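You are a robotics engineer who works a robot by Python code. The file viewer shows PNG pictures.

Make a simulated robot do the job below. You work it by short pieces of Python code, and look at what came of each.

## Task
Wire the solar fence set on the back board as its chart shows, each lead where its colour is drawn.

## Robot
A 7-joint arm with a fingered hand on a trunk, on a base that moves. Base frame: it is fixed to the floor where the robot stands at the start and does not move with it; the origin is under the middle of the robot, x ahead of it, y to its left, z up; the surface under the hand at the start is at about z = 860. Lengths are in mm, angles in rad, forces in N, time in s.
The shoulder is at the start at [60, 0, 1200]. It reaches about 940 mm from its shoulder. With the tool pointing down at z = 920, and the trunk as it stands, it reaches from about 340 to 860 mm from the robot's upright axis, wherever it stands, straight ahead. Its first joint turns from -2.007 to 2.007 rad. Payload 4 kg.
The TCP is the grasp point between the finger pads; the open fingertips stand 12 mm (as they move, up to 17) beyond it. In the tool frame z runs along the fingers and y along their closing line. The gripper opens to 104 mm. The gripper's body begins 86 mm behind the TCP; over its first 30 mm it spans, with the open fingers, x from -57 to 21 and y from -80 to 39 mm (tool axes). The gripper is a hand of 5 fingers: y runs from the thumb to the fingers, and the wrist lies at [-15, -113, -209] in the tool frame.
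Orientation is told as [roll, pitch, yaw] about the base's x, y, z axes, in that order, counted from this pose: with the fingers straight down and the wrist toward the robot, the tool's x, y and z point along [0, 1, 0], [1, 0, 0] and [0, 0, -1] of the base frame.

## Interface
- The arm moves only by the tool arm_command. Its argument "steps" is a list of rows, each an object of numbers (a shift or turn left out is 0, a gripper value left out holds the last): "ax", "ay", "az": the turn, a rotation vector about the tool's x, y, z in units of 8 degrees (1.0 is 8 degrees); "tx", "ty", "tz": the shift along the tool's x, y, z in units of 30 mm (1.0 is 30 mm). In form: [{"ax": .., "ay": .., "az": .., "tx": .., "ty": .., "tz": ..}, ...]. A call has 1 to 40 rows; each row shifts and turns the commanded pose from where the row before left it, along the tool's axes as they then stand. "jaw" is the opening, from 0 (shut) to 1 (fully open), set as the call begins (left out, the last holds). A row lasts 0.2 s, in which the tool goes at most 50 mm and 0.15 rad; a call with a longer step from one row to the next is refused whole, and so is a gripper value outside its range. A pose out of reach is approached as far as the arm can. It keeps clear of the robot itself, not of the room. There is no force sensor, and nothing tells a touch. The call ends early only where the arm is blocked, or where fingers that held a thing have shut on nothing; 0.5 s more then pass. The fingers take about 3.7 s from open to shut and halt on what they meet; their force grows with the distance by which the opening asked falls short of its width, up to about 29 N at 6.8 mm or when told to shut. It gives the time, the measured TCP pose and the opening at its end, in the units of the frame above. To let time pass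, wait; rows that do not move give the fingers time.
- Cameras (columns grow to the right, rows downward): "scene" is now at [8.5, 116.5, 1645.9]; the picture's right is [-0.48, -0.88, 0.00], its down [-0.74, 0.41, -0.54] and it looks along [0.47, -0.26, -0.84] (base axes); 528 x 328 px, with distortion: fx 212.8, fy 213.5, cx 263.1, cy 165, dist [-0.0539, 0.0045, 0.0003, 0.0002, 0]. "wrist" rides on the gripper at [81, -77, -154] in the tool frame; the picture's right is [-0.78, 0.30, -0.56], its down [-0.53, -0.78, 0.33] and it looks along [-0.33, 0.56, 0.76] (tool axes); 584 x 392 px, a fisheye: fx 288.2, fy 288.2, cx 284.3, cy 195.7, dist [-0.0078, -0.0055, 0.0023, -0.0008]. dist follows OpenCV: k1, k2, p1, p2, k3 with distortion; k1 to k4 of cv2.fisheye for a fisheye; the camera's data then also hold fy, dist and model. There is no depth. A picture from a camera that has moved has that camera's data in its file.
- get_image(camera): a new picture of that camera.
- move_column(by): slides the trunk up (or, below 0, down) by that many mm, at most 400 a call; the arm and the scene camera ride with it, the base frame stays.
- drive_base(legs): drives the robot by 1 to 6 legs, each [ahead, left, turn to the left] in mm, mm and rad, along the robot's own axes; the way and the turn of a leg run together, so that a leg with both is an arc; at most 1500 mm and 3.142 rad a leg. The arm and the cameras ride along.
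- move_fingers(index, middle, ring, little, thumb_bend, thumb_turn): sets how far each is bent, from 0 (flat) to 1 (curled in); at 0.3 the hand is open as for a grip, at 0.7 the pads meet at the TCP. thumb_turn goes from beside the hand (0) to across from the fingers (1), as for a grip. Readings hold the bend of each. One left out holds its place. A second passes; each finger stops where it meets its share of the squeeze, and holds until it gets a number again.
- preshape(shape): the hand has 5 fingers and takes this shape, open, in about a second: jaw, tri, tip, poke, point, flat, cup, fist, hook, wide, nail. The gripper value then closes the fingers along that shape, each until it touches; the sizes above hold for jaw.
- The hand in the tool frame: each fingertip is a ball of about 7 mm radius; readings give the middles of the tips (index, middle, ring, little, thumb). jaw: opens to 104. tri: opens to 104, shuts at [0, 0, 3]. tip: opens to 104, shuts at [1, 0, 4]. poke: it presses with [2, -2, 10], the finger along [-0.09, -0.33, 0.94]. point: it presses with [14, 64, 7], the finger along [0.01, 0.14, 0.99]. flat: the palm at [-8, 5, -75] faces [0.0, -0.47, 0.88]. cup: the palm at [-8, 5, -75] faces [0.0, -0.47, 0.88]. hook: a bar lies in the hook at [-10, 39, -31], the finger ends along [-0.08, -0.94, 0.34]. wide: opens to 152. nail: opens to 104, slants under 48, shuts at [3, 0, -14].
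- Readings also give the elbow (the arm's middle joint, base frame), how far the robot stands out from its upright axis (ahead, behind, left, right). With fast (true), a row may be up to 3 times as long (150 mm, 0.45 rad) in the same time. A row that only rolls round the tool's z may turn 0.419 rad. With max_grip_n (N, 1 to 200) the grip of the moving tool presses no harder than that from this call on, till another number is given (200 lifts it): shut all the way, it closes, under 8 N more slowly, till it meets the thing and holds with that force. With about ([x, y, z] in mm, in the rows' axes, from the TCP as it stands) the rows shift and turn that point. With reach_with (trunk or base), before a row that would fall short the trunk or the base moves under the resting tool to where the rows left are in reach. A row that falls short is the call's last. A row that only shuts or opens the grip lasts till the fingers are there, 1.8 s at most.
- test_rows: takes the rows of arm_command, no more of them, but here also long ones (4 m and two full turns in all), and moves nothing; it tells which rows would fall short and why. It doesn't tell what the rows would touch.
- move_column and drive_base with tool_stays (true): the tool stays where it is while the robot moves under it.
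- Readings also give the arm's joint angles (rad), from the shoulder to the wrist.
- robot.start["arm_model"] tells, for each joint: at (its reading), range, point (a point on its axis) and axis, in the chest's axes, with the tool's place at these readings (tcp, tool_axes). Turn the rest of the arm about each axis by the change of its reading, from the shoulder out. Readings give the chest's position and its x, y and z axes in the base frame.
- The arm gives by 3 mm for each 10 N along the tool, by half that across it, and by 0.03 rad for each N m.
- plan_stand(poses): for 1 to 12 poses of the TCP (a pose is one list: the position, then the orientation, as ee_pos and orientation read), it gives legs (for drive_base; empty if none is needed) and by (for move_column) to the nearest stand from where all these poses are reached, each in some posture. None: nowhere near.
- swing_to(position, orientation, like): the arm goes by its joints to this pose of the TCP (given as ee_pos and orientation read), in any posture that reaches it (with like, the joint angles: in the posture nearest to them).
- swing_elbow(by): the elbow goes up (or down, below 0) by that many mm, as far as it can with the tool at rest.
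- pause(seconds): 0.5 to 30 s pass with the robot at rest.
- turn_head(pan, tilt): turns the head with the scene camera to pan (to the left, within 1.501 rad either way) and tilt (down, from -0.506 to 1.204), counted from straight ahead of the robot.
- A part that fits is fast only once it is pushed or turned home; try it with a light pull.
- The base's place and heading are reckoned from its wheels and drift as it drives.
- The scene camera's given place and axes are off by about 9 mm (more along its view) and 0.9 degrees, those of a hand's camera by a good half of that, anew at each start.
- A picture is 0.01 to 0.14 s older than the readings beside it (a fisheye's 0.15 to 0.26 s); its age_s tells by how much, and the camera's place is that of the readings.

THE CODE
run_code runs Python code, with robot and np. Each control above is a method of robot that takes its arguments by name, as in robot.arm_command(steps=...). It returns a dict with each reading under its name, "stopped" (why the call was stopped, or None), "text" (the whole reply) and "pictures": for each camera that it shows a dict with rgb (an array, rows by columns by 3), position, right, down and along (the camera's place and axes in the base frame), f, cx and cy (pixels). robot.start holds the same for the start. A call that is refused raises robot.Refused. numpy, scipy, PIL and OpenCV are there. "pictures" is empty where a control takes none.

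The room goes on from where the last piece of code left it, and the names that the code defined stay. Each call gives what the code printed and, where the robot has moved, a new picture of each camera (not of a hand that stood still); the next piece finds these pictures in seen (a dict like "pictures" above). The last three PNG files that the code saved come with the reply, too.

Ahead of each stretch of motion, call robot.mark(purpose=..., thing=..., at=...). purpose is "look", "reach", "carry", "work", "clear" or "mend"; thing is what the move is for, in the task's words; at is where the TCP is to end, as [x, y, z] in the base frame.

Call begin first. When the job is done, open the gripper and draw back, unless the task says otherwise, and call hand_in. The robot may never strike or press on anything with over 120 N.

Request:
begin()

```text
The code runs in /workdir/runs/start0.
t: 0.0
ee_pos: [542.1, -81.4, 1245.2]
orientation: [0.001, 0.002, 0.0]
finger_gap: 103.7
shape: jaw
bend: [0.3, 0.3, 0.3, 0.3, 0.3, 0.97]
fingertips: [[6.4, 58.1, 3.1], [-11.5, 58.1, 3.7], [-28.0, 58.8, 0.6], [-43.1, 56.9, -18.8], [-0.5, -59.2, 2.5]]
joint angles: [0.161, 0.122, -0.106, 1.716, 0.267, 0.693, -0.414]
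elbow: [101.6, -8.1, 1546.9]
trunk travel left (down, up): [-780.0, 210.0]
robot x, y, heading: [2.0, 0.2, -0.005]
stands out: [618.0, 276.0, 276.0, 276.0]
chest position: [1.9, 0.6, 1198.6]
chest axes: [[1.0, 0.0, -0.001], [0.0, 1.0, -0.0004], [0.001, 0.0004, 1.0]]
head pan, tilt: [-0.504, 1.004]
at 0 s; pictures: scene, wrist
```

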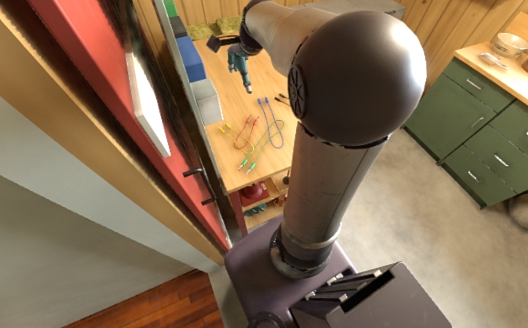

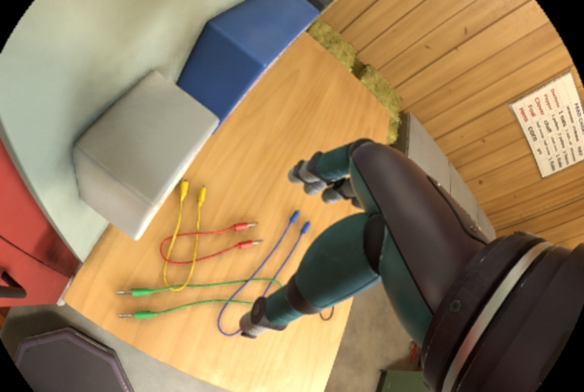

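```python
import numpy as np, cv2, json
from PIL import Image
s=robot.start
print(s.keys())
for k,v in s.items():
    if k not in('pictures','text'): print(k,v)
for c,p in s['pictures'].items():
    print(c,{k:v for k,v in p.items() if k!='rgb'})
    Image.fromarray(p['rgb']).resize((p['rgb'].shape[1]*3,p['rgb'].shape[0]*3),Image.LANCZOS).save(f'{c}0.png')
```

```text
dict_keys(['stopped', 'text', 't', 'ee_pos', 'orientation', 'finger_gap', 'shape', 'bend', 'fingertips', 'joint angles', 'elbow', 'trunk travel left (down, up)', 'robot x, y, heading', 'stands out', 'chest position', 'chest axes', 'head pan, tilt', 'pictures', 'arm_model'])
stopped None
t 0.0
ee_pos [542.1, -81.4, 1245.2]
orientation [0.001, 0.002, 0.0]
finger_gap 103.7
shape jaw
bend [0.3, 0.3, 0.3, 0.3, 0.3, 0.97]
fingertips [[6.4, 58.1, 3.1], [-11.5, 58.1, 3.7], [-28.0, 58.8, 0.6], [-43.1, 56.9, -18.8], [-0.5, -59.2, 2.5]]
joint angles [0.161, 0.122, -0.106, 1.716, 0.267, 0.693, -0.414]
elbow [101.6, -8.1, 1546.9]
trunk travel left (down, up) [-780.0, 210.0]
robot x, y, heading [2.0, 0.2, -0.005]
stands out [618.0, 276.0, 276.0, 276.0]
chest position [1.9, 0.6, 1198.6]
chest axes [[1.0, 0.0, -0.001], [0.0, 1.0, -0.0004], [0.001, 0.0004, 1.0]]
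head pan, tilt [-0.504, 1.004]
arm_model {'at': [0.16005, 0.12182, -0.10699, 1.71479, 0.26721, 0.69342, -0.41417], 'range': [[-1.95477, 1.95477], [-0.31416, 2.70526], [-2.56563, 2.56563], [0.03491, 2.6529], [-2.86234, 2.86234], [-2.00713, 2.00713], [-3.00197, 3.00197]], 'point': [[58.9, -0.4, -99.8], [58.8, -0.5, 0.2], [71.3, -2.5, 104.4], [100.4, -7.4, 347.6], [204.6, -36.2, 318.4], [426.1, -97.4, 256.2], [468.3, -97.4, 200.3]], 'axis': [[0.001, 0.0004, -1.0], [0.1594, 0.9872, 0.0006], [0.119, -0.0198, 0.9927], [0.2632, 0.9647, -0.0123], [0.9304, -0.2572, -0.2612], [0.3212, 0.9153, 0.243], [0.6026, 0.0004, -0.798]], 'slides': [False, False, False, False, False, False, False], 'tcp': [539.8, -82.3, 47.1], 'tool_axes': [[0.0, 1.0, 0.0005], [1.0, 0.0, 0.001], [0.001, 0.0005, -1.0]]}
scene {'position': array([   8.5,  116.5, 1645.9]), 'right': array([-4.833e-01, -8.755e-01,  8.000e-04]), 'down': array([-0.7385,  0.4072, -0.5374]), 'along': array([ 0.4701, -0.2603, -0.8433]), 'f': 212.8, 'cx': 263.1, 'cy': 165.0, 'fy': 213.5, 'dist': array([-0.0539,  0.0045,  0.0003,  0.0002,  0.    ]), 'model': 'radial', 'age_s': 0.113}
wrist {'position': array([4.6550e+02, 5.0000e-01, 1.3998e+03]), 'right': array([ 0.296 , -0.7761,  0.5568]), 'down': array([-0.7772, -0.5346, -0.3321]), 'along': array([ 0.5554, -0.3345, -0.7614]), 'f': 288.2, 'cx': 284.3, 'cy': 195.7, 'fy': 288.2, 'dist': array([-0.0078, -0.0055,  0.0023, -0.0008]), 'model': 'fisheye', 'age_s': 0.207}
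at 0 s; pictures: scene0.png, wrist0.png
```

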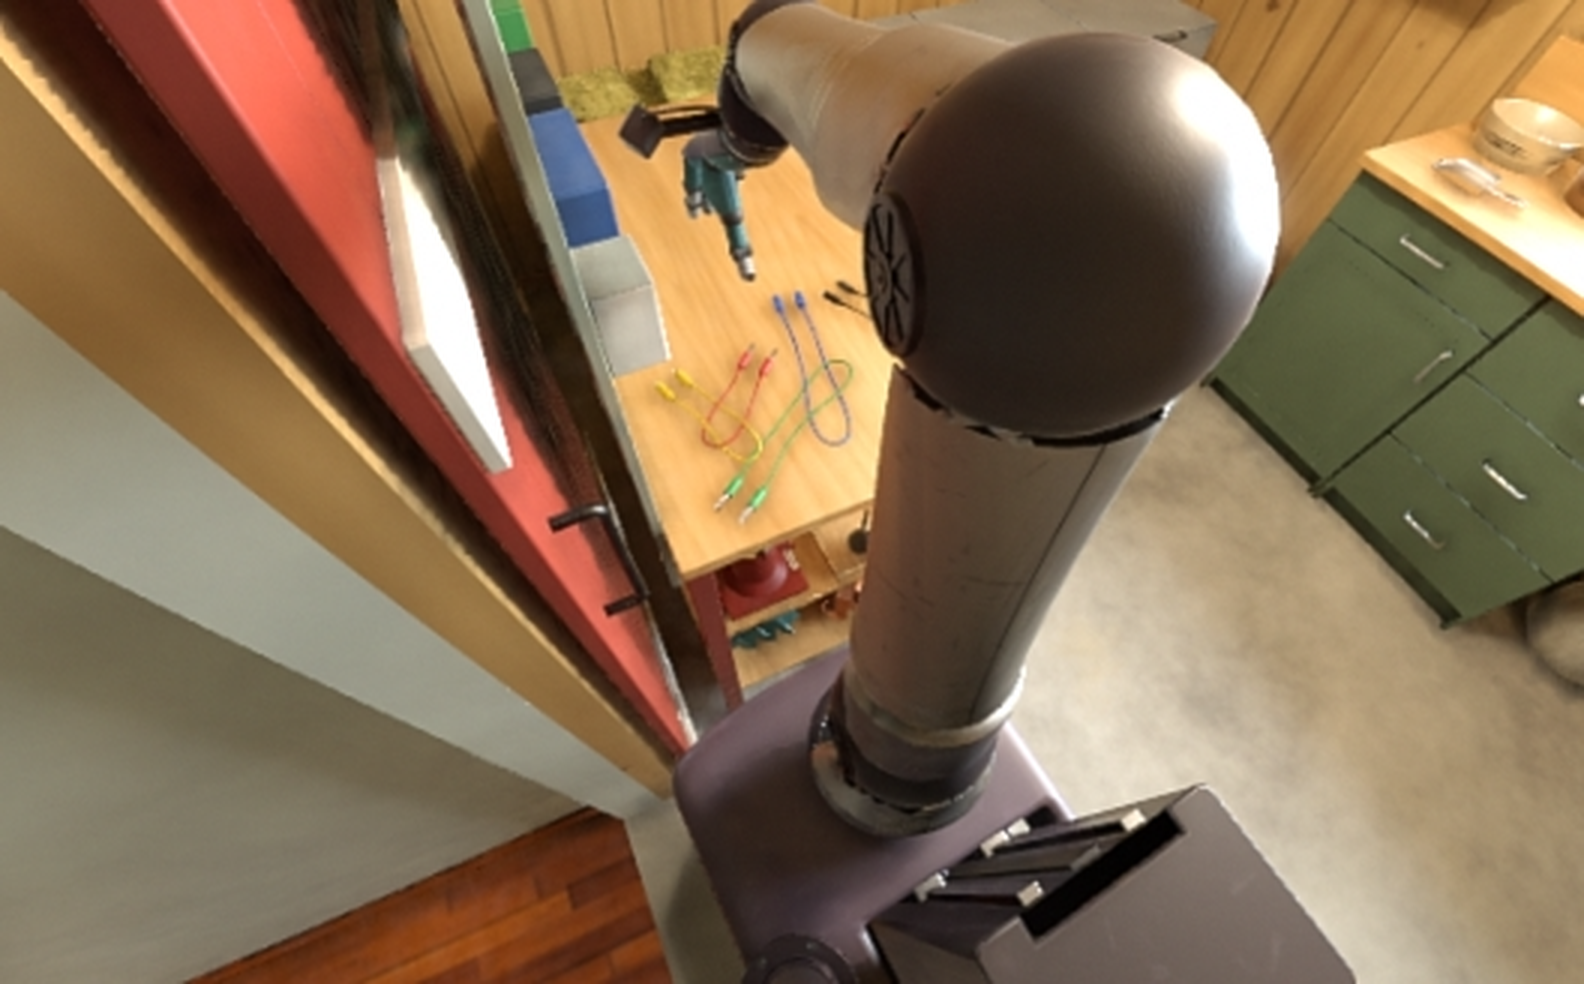

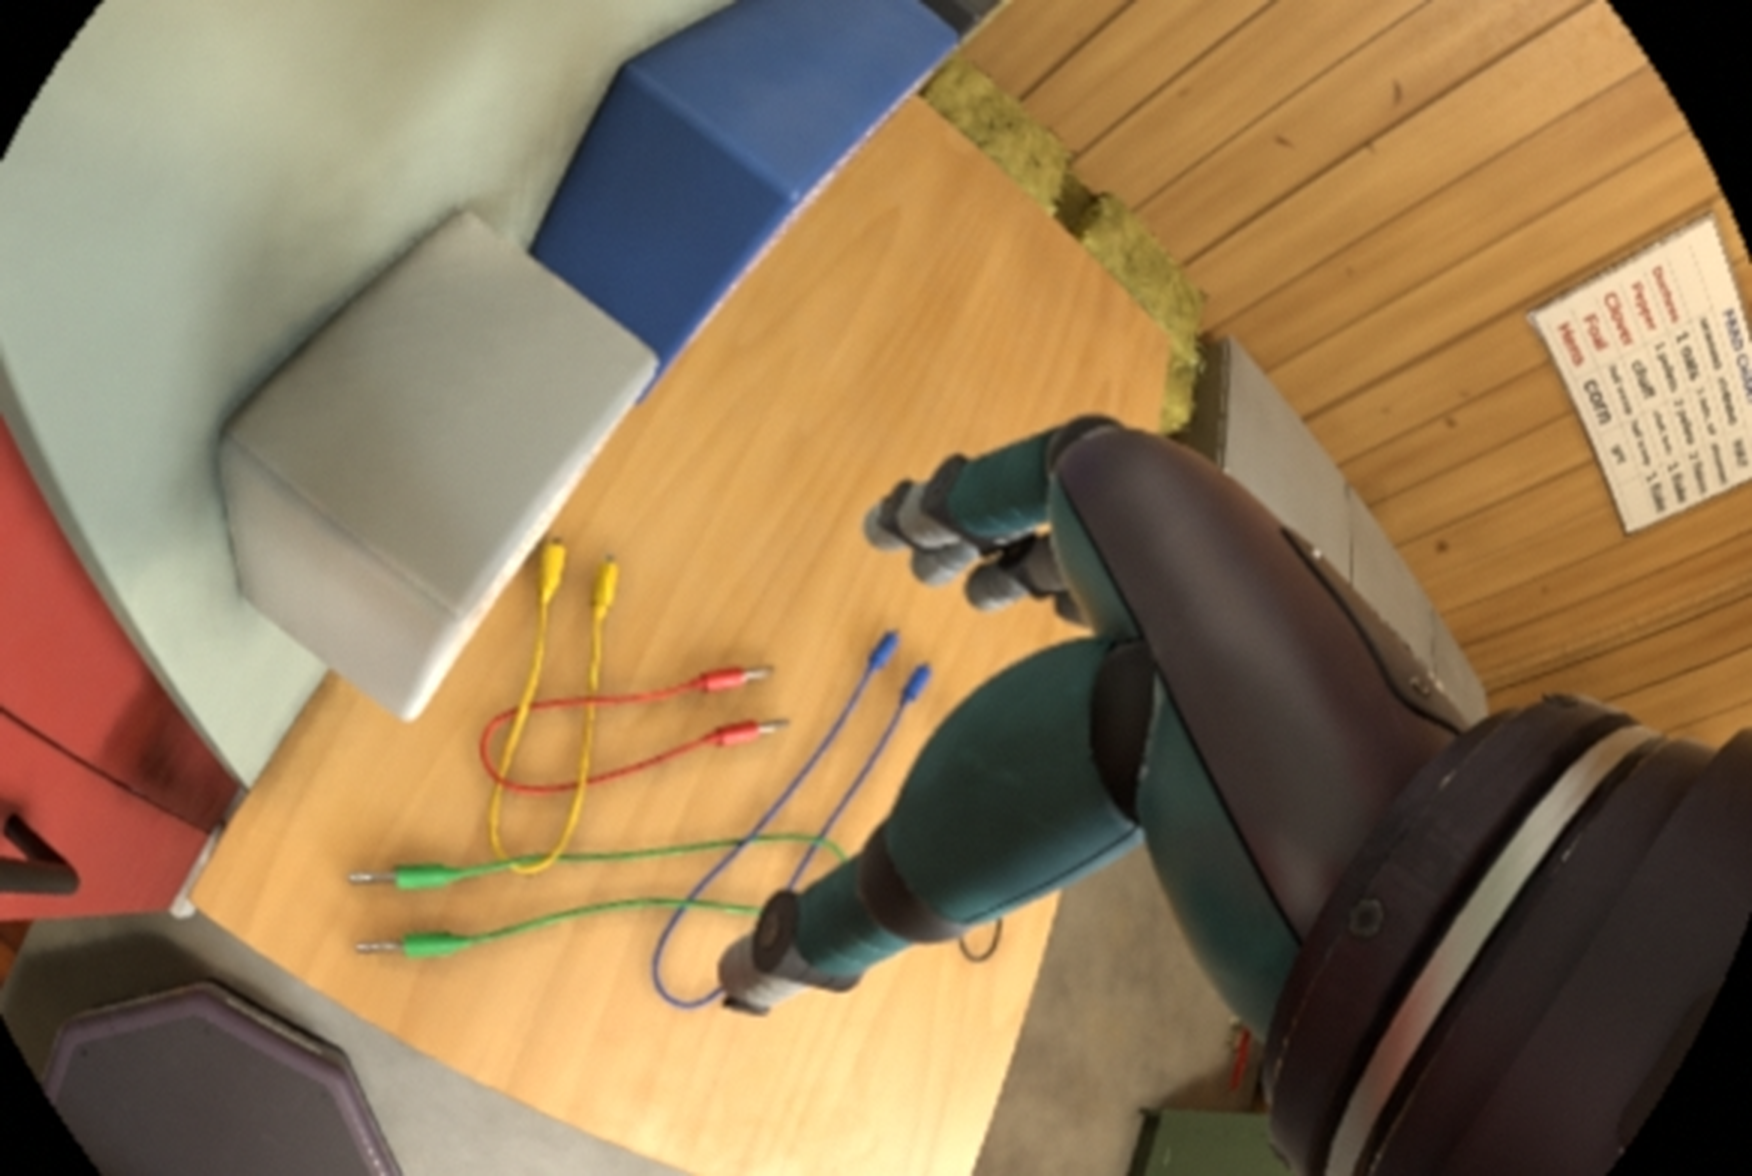

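```python
open('/workdir/runs/start0/_x','w').close() if False else None
from scipy.spatial.transform import Rotation as Rot
from PIL import ImageDraw
def camR(p): 
    M=np.array([p['right'],p['down'],p['along']]).T
    u,_,vt=np.linalg.svd(M); return u@vt
def proj(p,P):
    P=np.asarray(P,float); sh=P.shape[:-1]
    Q=(P.reshape(-1,3)-p['position'])@camR(p)
    d=p['dist']
    if p['model']=='fisheye':
        r=np.hypot(Q[:,0],Q[:,1])+1e-12; th=np.arctan2(r,Q[:,2])
        td=th*(1+d[0]*th**2+d[1]*th**4+d[2]*th**6+d[3]*th**8)
        x=td*Q[:,0]/r; y=td*Q[:,1]/r
        bad=th>1.6
    else:
        a=Q[:,0]/Q[:,2]; b=Q[:,1]/Q[:,2]; r2=a*a+b*b
        k=1+d[0]*r2+d[1]*r2**2+d[4]*r2**3
        x=a*k+2*d[2]*a*b+d[3]*(r2+2*a*a); y=b*k+d[2]*(r2+2*b*b)+2*d[3]*a*b
        bad=(Q[:,2]<=0)|(r2>5)
    uv=np.stack([x*p['f']+p['cx'],y*p['fy']+p['cy']],-1); uv[bad]=-1e4
    return uv.reshape(sh+(2,))
def ray(p,uv):
    uv=np.asarray(uv,float); d=p['dist']
    x=(uv[0]-p['cx'])/p['f']; y=(uv[1]-p['cy'])/p['fy']
    if p['model']=='fisheye':
        td=np.hypot(x,y)+1e-12; th=td
        for _ in range(20): th=td/(1+d[0]*th**2+d[1]*th**4+d[2]*th**6+d[3]*th**8)
        v=np.array([np.sin(th)*x/td,np.sin(th)*y/td,np.cos(th)])
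    else:
        a,b=x,y
        for _ in range(30):
            r2=a*a+b*b;k=1+d[0]*r2+d[1]*r2**2+d[4]*r2**3
            a,b=(x-(2*d[2]*a*b+d[3]*(r2+2*a*a)))/k,(y-(d[2]*(r2+2*b*b)+2*d[3]*a*b))/k
        v=np.array([a,b,1.]); v/=np.linalg.norm(v)
    return camR(p)@v
def onplane(p,uv,ax=2,val=860):
    v=ray(p,uv); t=(val-p['position'][ax])/v[ax]; return p['position']+t*v
def tri(obs):
    A=np.zeros((3,3));b=np.zeros(3)
    for p,uv in obs:
        v=ray(p,uv);M=np.eye(3)-np.outer(v,v);A+=M;b+=M@p['position']
    X=np.linalg.solve(A,b)
    return X,[np.round(proj(p,X)-uv,1) for p,uv in obs]
def ortho(p,o,ex,ey,w,h,sc=2):
    u,v=np.meshgrid(np.arange(int(w*sc))/sc,np.arange(int(h*sc))/sc)
    P=np.array(o,float)+u[...,None]*np.array(ex,float)+v[...,None]*np.array(ey,float)
    m=proj(p,P).astype(np.float32)
    return cv2.remap(p['rgb'],m[...,0],m[...,1],cv2.INTER_CUBIC)
def topview(p,x0,x1,y0,y1,z=860,sc=2,step=50):
    im=Image.fromarray(ortho(p,[x0,y1,z],[1,0,0],[0,-1,0],x1-x0,y1-y0,sc)); d=ImageDraw.Draw(im)
    for x in range(int(np.ceil(x0/step)*step),int(x1),step):
        d.text(((x-x0)*sc+2,2),str(x),fill=(255,255,255))
        for y in range(int(np.ceil(y0/step)*step),int(y1),step):
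            a,b=(x-x0)*sc,(y1-y)*sc; d.line([a-3,b,a+3,b],fill=(0,255,255)); d.line([a,b-3,a,b+3],fill=(0,255,255))
    for y in range(int(np.ceil(y0/step)*step),int(y1),step): d.text((2,(y1-y)*sc),str(y),fill=(255,255,255))
    return im
def crop(p,u0,v0,u1,v1,sc=6,step=10):
    im=Image.fromarray(p['rgb'][v0:v1,u0:u1]).resize(((u1-u0)*sc,(v1-v0)*sc),Image.BICUBIC); d=ImageDraw.Draw(im)
    for u in range(int(np.ceil(u0/step)*step),u1,step):
        a=(u-u0+.5)*sc; d.line([a,0,a,6],fill=(0,255,255)); d.text((a+2,6),str(u),fill=(0,255,255))
    for v in range(int(np.ceil(v0/step)*step),v1,step):
        a=(v-v0+.5)*sc; d.line([0,a,6,a],fill=(0,255,255)); d.text((8,a-4),str(v),fill=(0,255,255))
    return im
S0=s['pictures']['scene'];W0=s['pictures']['wrist']
topview(W0,250,1500,-600,300,sc=1.2,step=100).save('a.png')
topview(S0,250,1500,-600,300,sc=1.2,step=100).save('b.png')
topview(S0,-1000,2500,-2500,800,z=0,sc=0.35,step=250).save('c.png')
for nm,a,b in [('green1',(734,486),(422,876)),('green2',(757,499),(430,943)),('red1',(745,361),(722,680)),('blue1',(779,304),(884,650)),('corner',(682,577),(188,900))]:
    print(nm,tri([(S0,np.array(a)/3-.33),(W0,np.array(b)/3-.33)]))
```

```text
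green1 (array([502.81065512, -51.34329653, 862.26561674]), [array([-2.3,  0.5]), array([4.2, 3.9])])
green2 (array([468.95784662, -72.68445436, 856.62091465]), [array([-2. ,  0.6]), array([4. , 3.4])])
red1 (array([ 730.7774319 , -181.74828853,  847.94454987]), [array([-2.1,  0.9]), array([4.4, 3.2])])
blue1 (array([ 856.31878983, -316.91667545,  817.34688751]), [array([-1.7,  1.3]), array([4.1, 1.6])])
corner (array([413.34068561,  71.72450358, 847.55577734]), [array([-2. ,  0.2]), array([3. , 3.6])])
at 0 s; pictures: a.png, b.png, c.png
```

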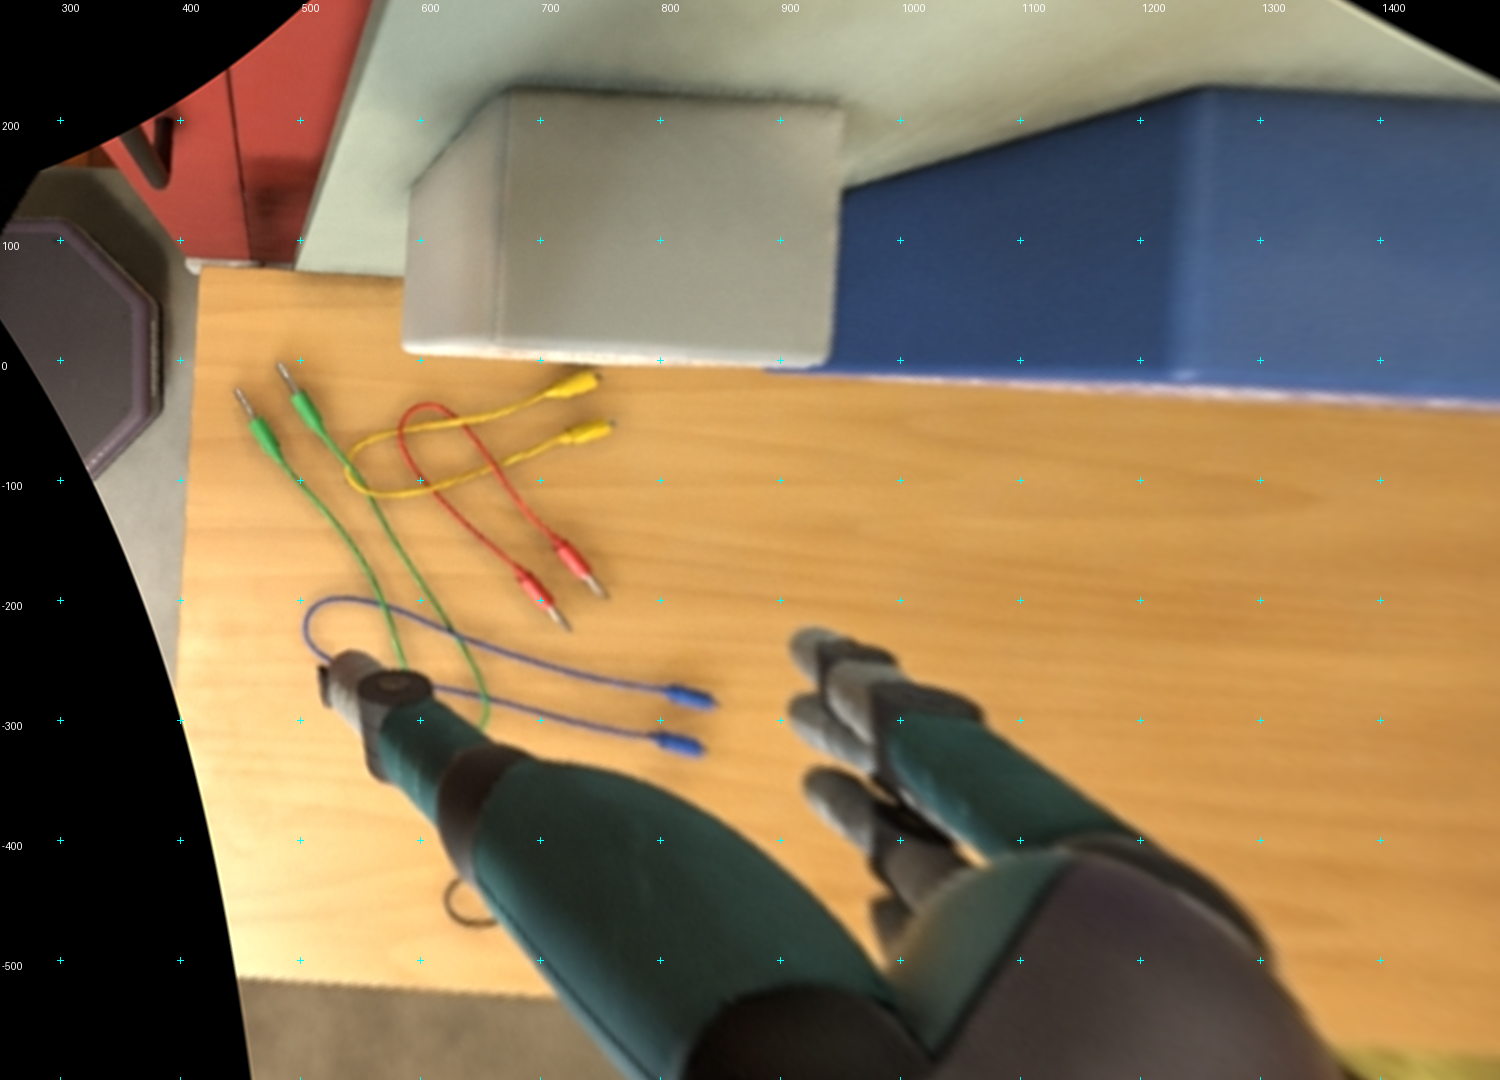

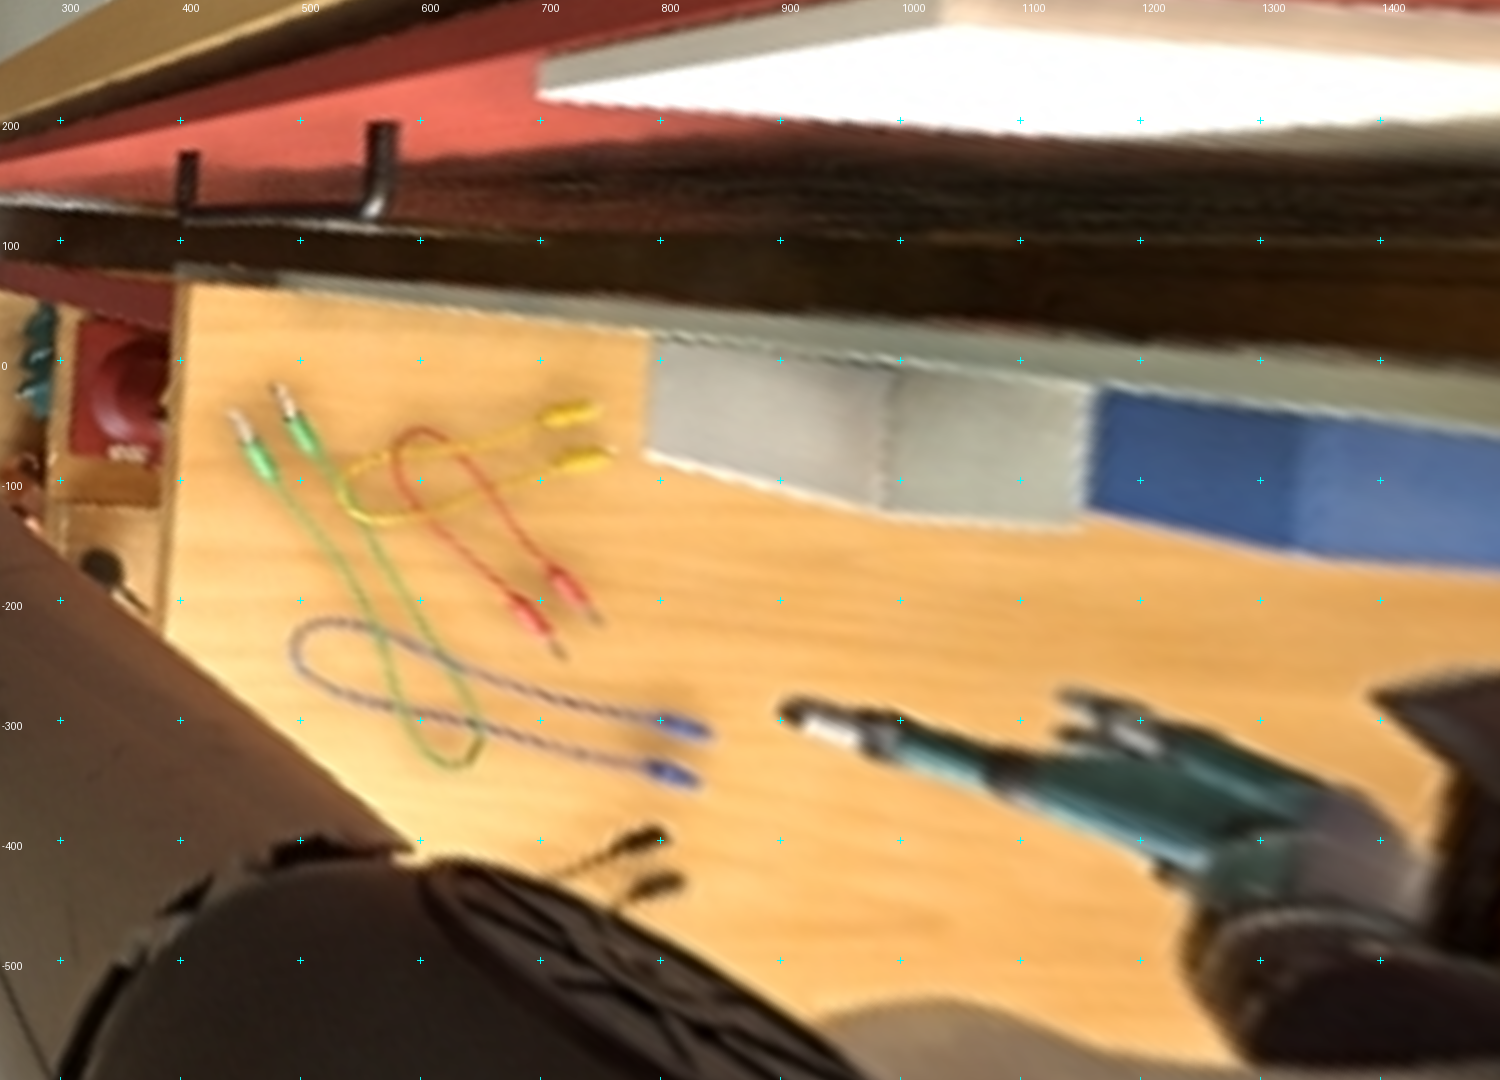

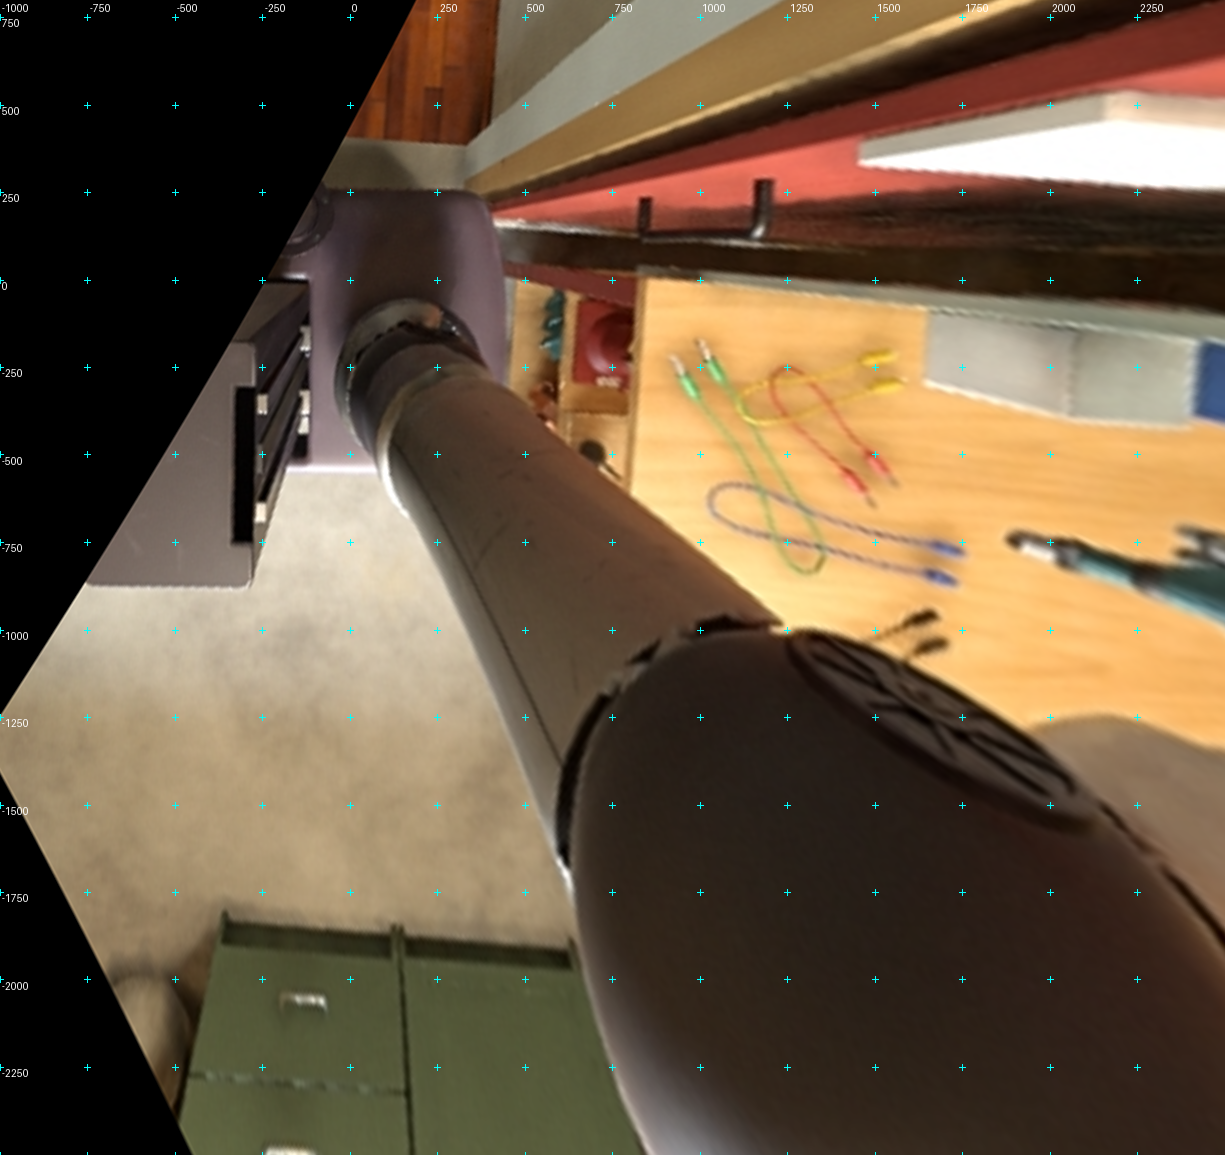

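```python
topview(W0,-500,3000,-2500,800,z=0,sc=0.35,step=250).save('a.png')
for nm,uv in [('far left',(918,95)),('far right',(1168,335)),('near left',(188,900)),('front edge',(1058,895)),('front edge',(972,1170))]:
    print(nm,onplane(W0,np.array(uv)/3))
for nm,uv in [('cab top corner',(1228,340)),('cab',(1482,690))]:
    print(nm,ray(W0,np.array(uv)/3))
print(tri([(S0,np.array((1215,22))/3),(W0,np.array((1482,690))/3)]))
```

```text
far left [1631.93212836  -60.38107831  860.        ]
far right [1598.4211068  -582.27960504  860.        ]
near left [416.91152359  76.94455534 860.        ]
front edge [ 707.58198713 -530.4301754   860.        ]
front edge [ 450.6463552  -515.25078128  860.        ]
cab top corner [ 0.81745286 -0.4662761  -0.33816775]
cab [ 0.52211762 -0.82222878 -0.22656791]
(array([ 222.98074502,   75.59417336, 1521.95299741]), [array([-207.6,   52.5]), array([-10494., -10230.])])
at 0 s; pictures: a.png
```

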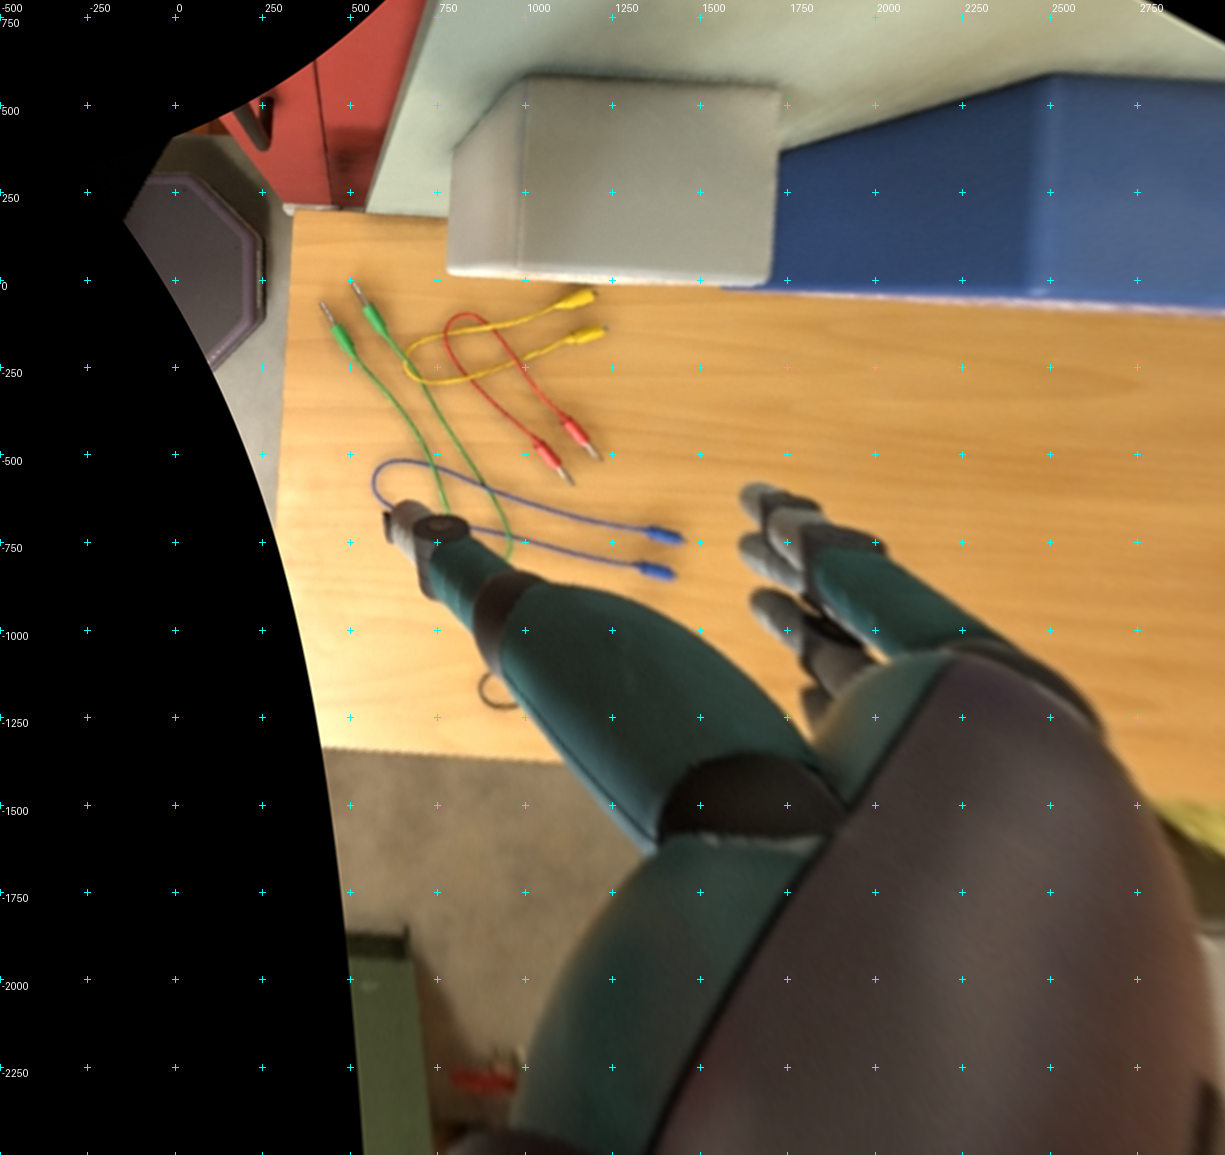

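```python
def show(r):
    for k in ['stopped','t','ee_pos','orientation','finger_gap','joint angles','elbow','trunk travel left (down, up)','robot x, y, heading']:
        print(k,r.get(k))
robot.mark(purpose="reach",thing="front of the back board",at=[545,-1080,1245])
r=robot.drive_base(legs=[[0,-1000,0]]); show(r)
```

```text
stopped None
t 5.0
ee_pos [524.2, -1096.6, 1245.7]
orientation [-0.001, 0.002, -0.024]
finger_gap 103.7
joint angles [0.161, 0.122, -0.106, 1.714, 0.267, 0.696, -0.414]
elbow [86.2, -1009.9, 1544.5]
trunk travel left (down, up) [-780.0, 210.0]
robot x, y, heading [-13.6, -1004.8, -0.024]
at 5 s; pictures: scene, wrist
```

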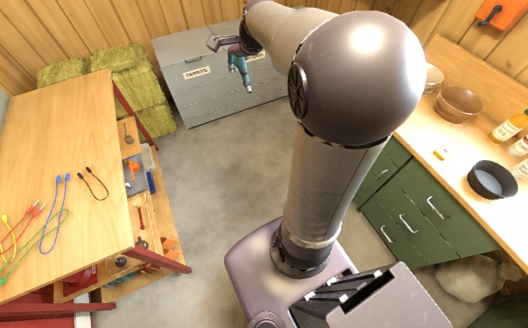

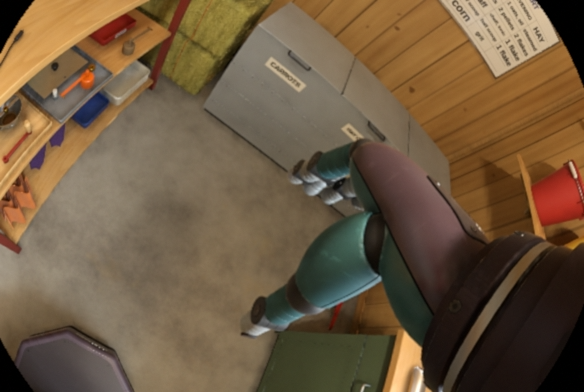

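```python
S1=seen['scene'];W1=seen['wrist']
topview(S1,250,1700,-800,300,sc=1.0,step=100).save('a.png')
topview(S1,-500,2500,-2200,200,z=0,sc=0.4,step=250).save('b.png')
```

```text
at 5 s; pictures: a.png, b.png
```

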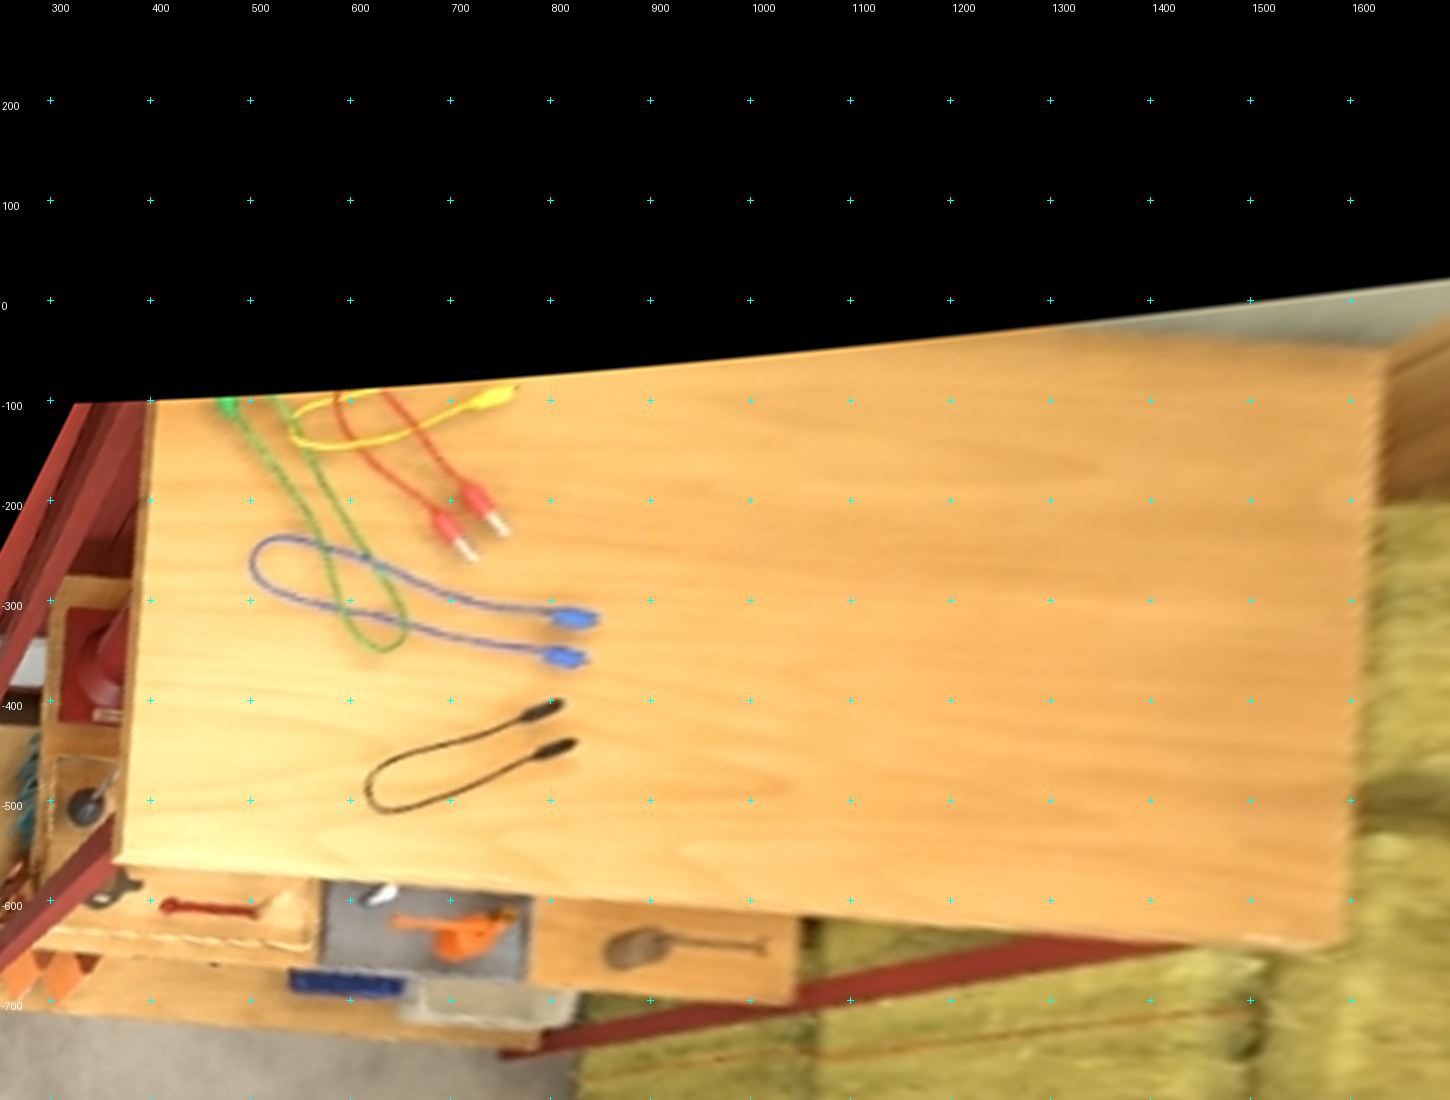

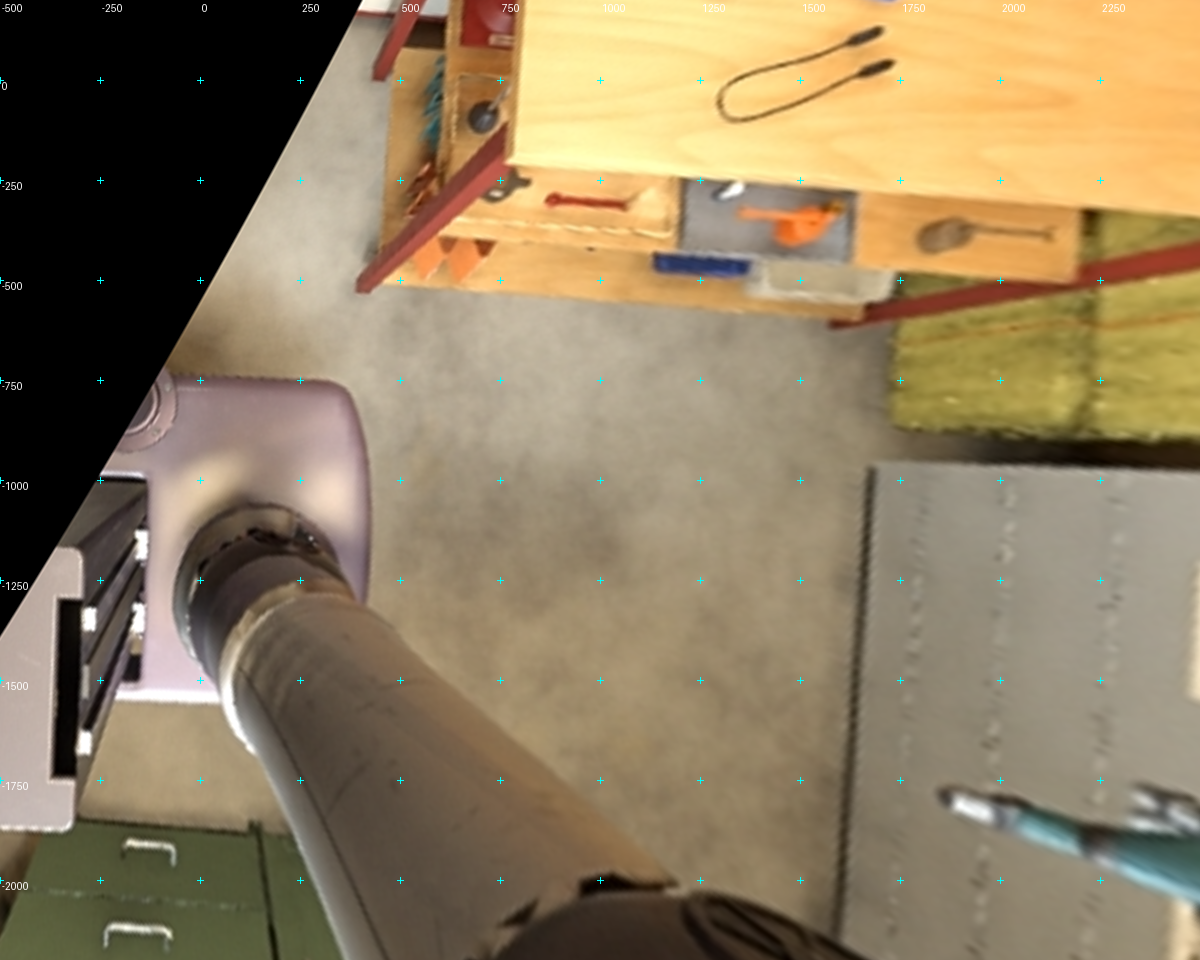

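```python
def leg_to(cur,tgt):
    x,y,h=cur; d=np.array([tgt[0]-x,tgt[1]-y]); th=tgt[2]-h
    def R2(a): return np.array([[np.cos(a),-np.sin(a)],[np.sin(a),np.cos(a)]])
    d=R2(-h)@d
    k=1 if abs(th)<1e-6 else (th/2)/np.sin(th/2)
    v=k*R2(-th/2)@d
    return [float(v[0]),float(v[1]),float(th)]
cur=r['robot x, y, heading']
mid=[480,-990,cur[2]]
legs=[leg_to(cur,mid),leg_to(mid,[880,-985,1.499])]
print(legs)
robot.mark(purpose="reach",thing="front of the back board",at=[1000,-450,1245])
r=robot.drive_base(legs=legs); show(r)
robot.mark(purpose="look",thing="chart on the back board",at=r['ee_pos'])
r=robot.turn_head(pan=-0.1,tilt=0.6); show(r)
```

```text
[[493.1026841216133, 26.641000582943704, 0.0], [330.44635554749544, -292.7603832758412, 1.5230000000000001]]
stopped None
t 11.6
ee_pos [998.1, -453.2, 1246.5]
orientation [-0.002, 0.002, 1.485]
finger_gap 103.7
joint angles [0.159, 0.12, -0.106, 1.714, 0.265, 0.696, -0.412]
elbow [885.2, -884.2, 1546.9]
trunk travel left (down, up) [-780.0, 210.0]
robot x, y, heading [869.4, -984.2, 1.486]
stopped None
t 12.9
ee_pos [998.6, -452.7, 1246.2]
orientation [0.0, 0.002, 1.485]
finger_gap 103.7
joint angles [0.159, 0.122, -0.106, 1.714, 0.265, 0.695, -0.412]
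elbow [885.9, -885.6, 1547.4]
trunk travel left (down, up) [-780.0, 210.0]
robot x, y, heading [869.5, -984.2, 1.486]
at 13 s; pictures: scene, wrist
```

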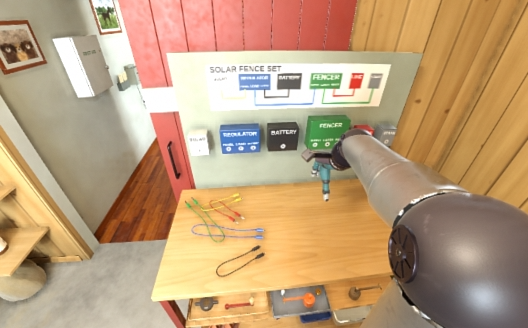

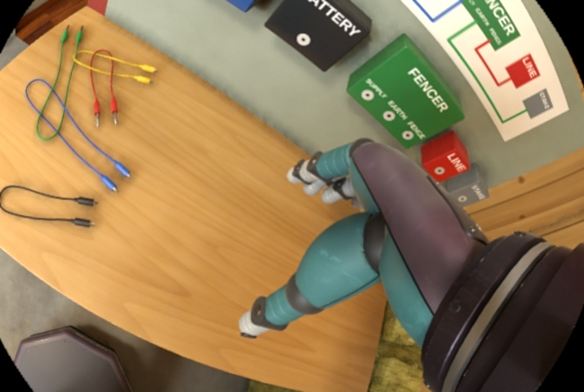

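```python
S2=seen['scene'];W2=seen['wrist']
def avg(cam,n=6):
    ps=[robot.get_image(camera=cam) for _ in range(n)]
    p=dict(ps[-1]['pictures'][cam])
    p['rgb']=np.mean([q['pictures'][cam]['rgb'].astype(float) for q in ps],0).round().astype(np.uint8)
    p['r']={k:v for k,v in ps[-1].items() if k!='pictures'}
    return p,ps
S2,ps=avg('scene'); print(ps[0]['text'], [q['t'] if 't' in q else None for q in ps], np.abs(ps[0]['pictures']['scene']['rgb'].astype(float)-ps[1]['pictures']['scene']['rgb']).mean())
W2,ps=avg('wrist')
crop(S2,180,50,410,170,sc=7).save('a.png')
crop(W2,330,0,584,220,sc=5).save('b.png')
crop(W2,0,10,180,240,sc=5).save('c.png')
```

```text
taken [None, None, None, None, None, None] 0.782672379280611
at 13 s; pictures: a.png, b.png, c.png
```

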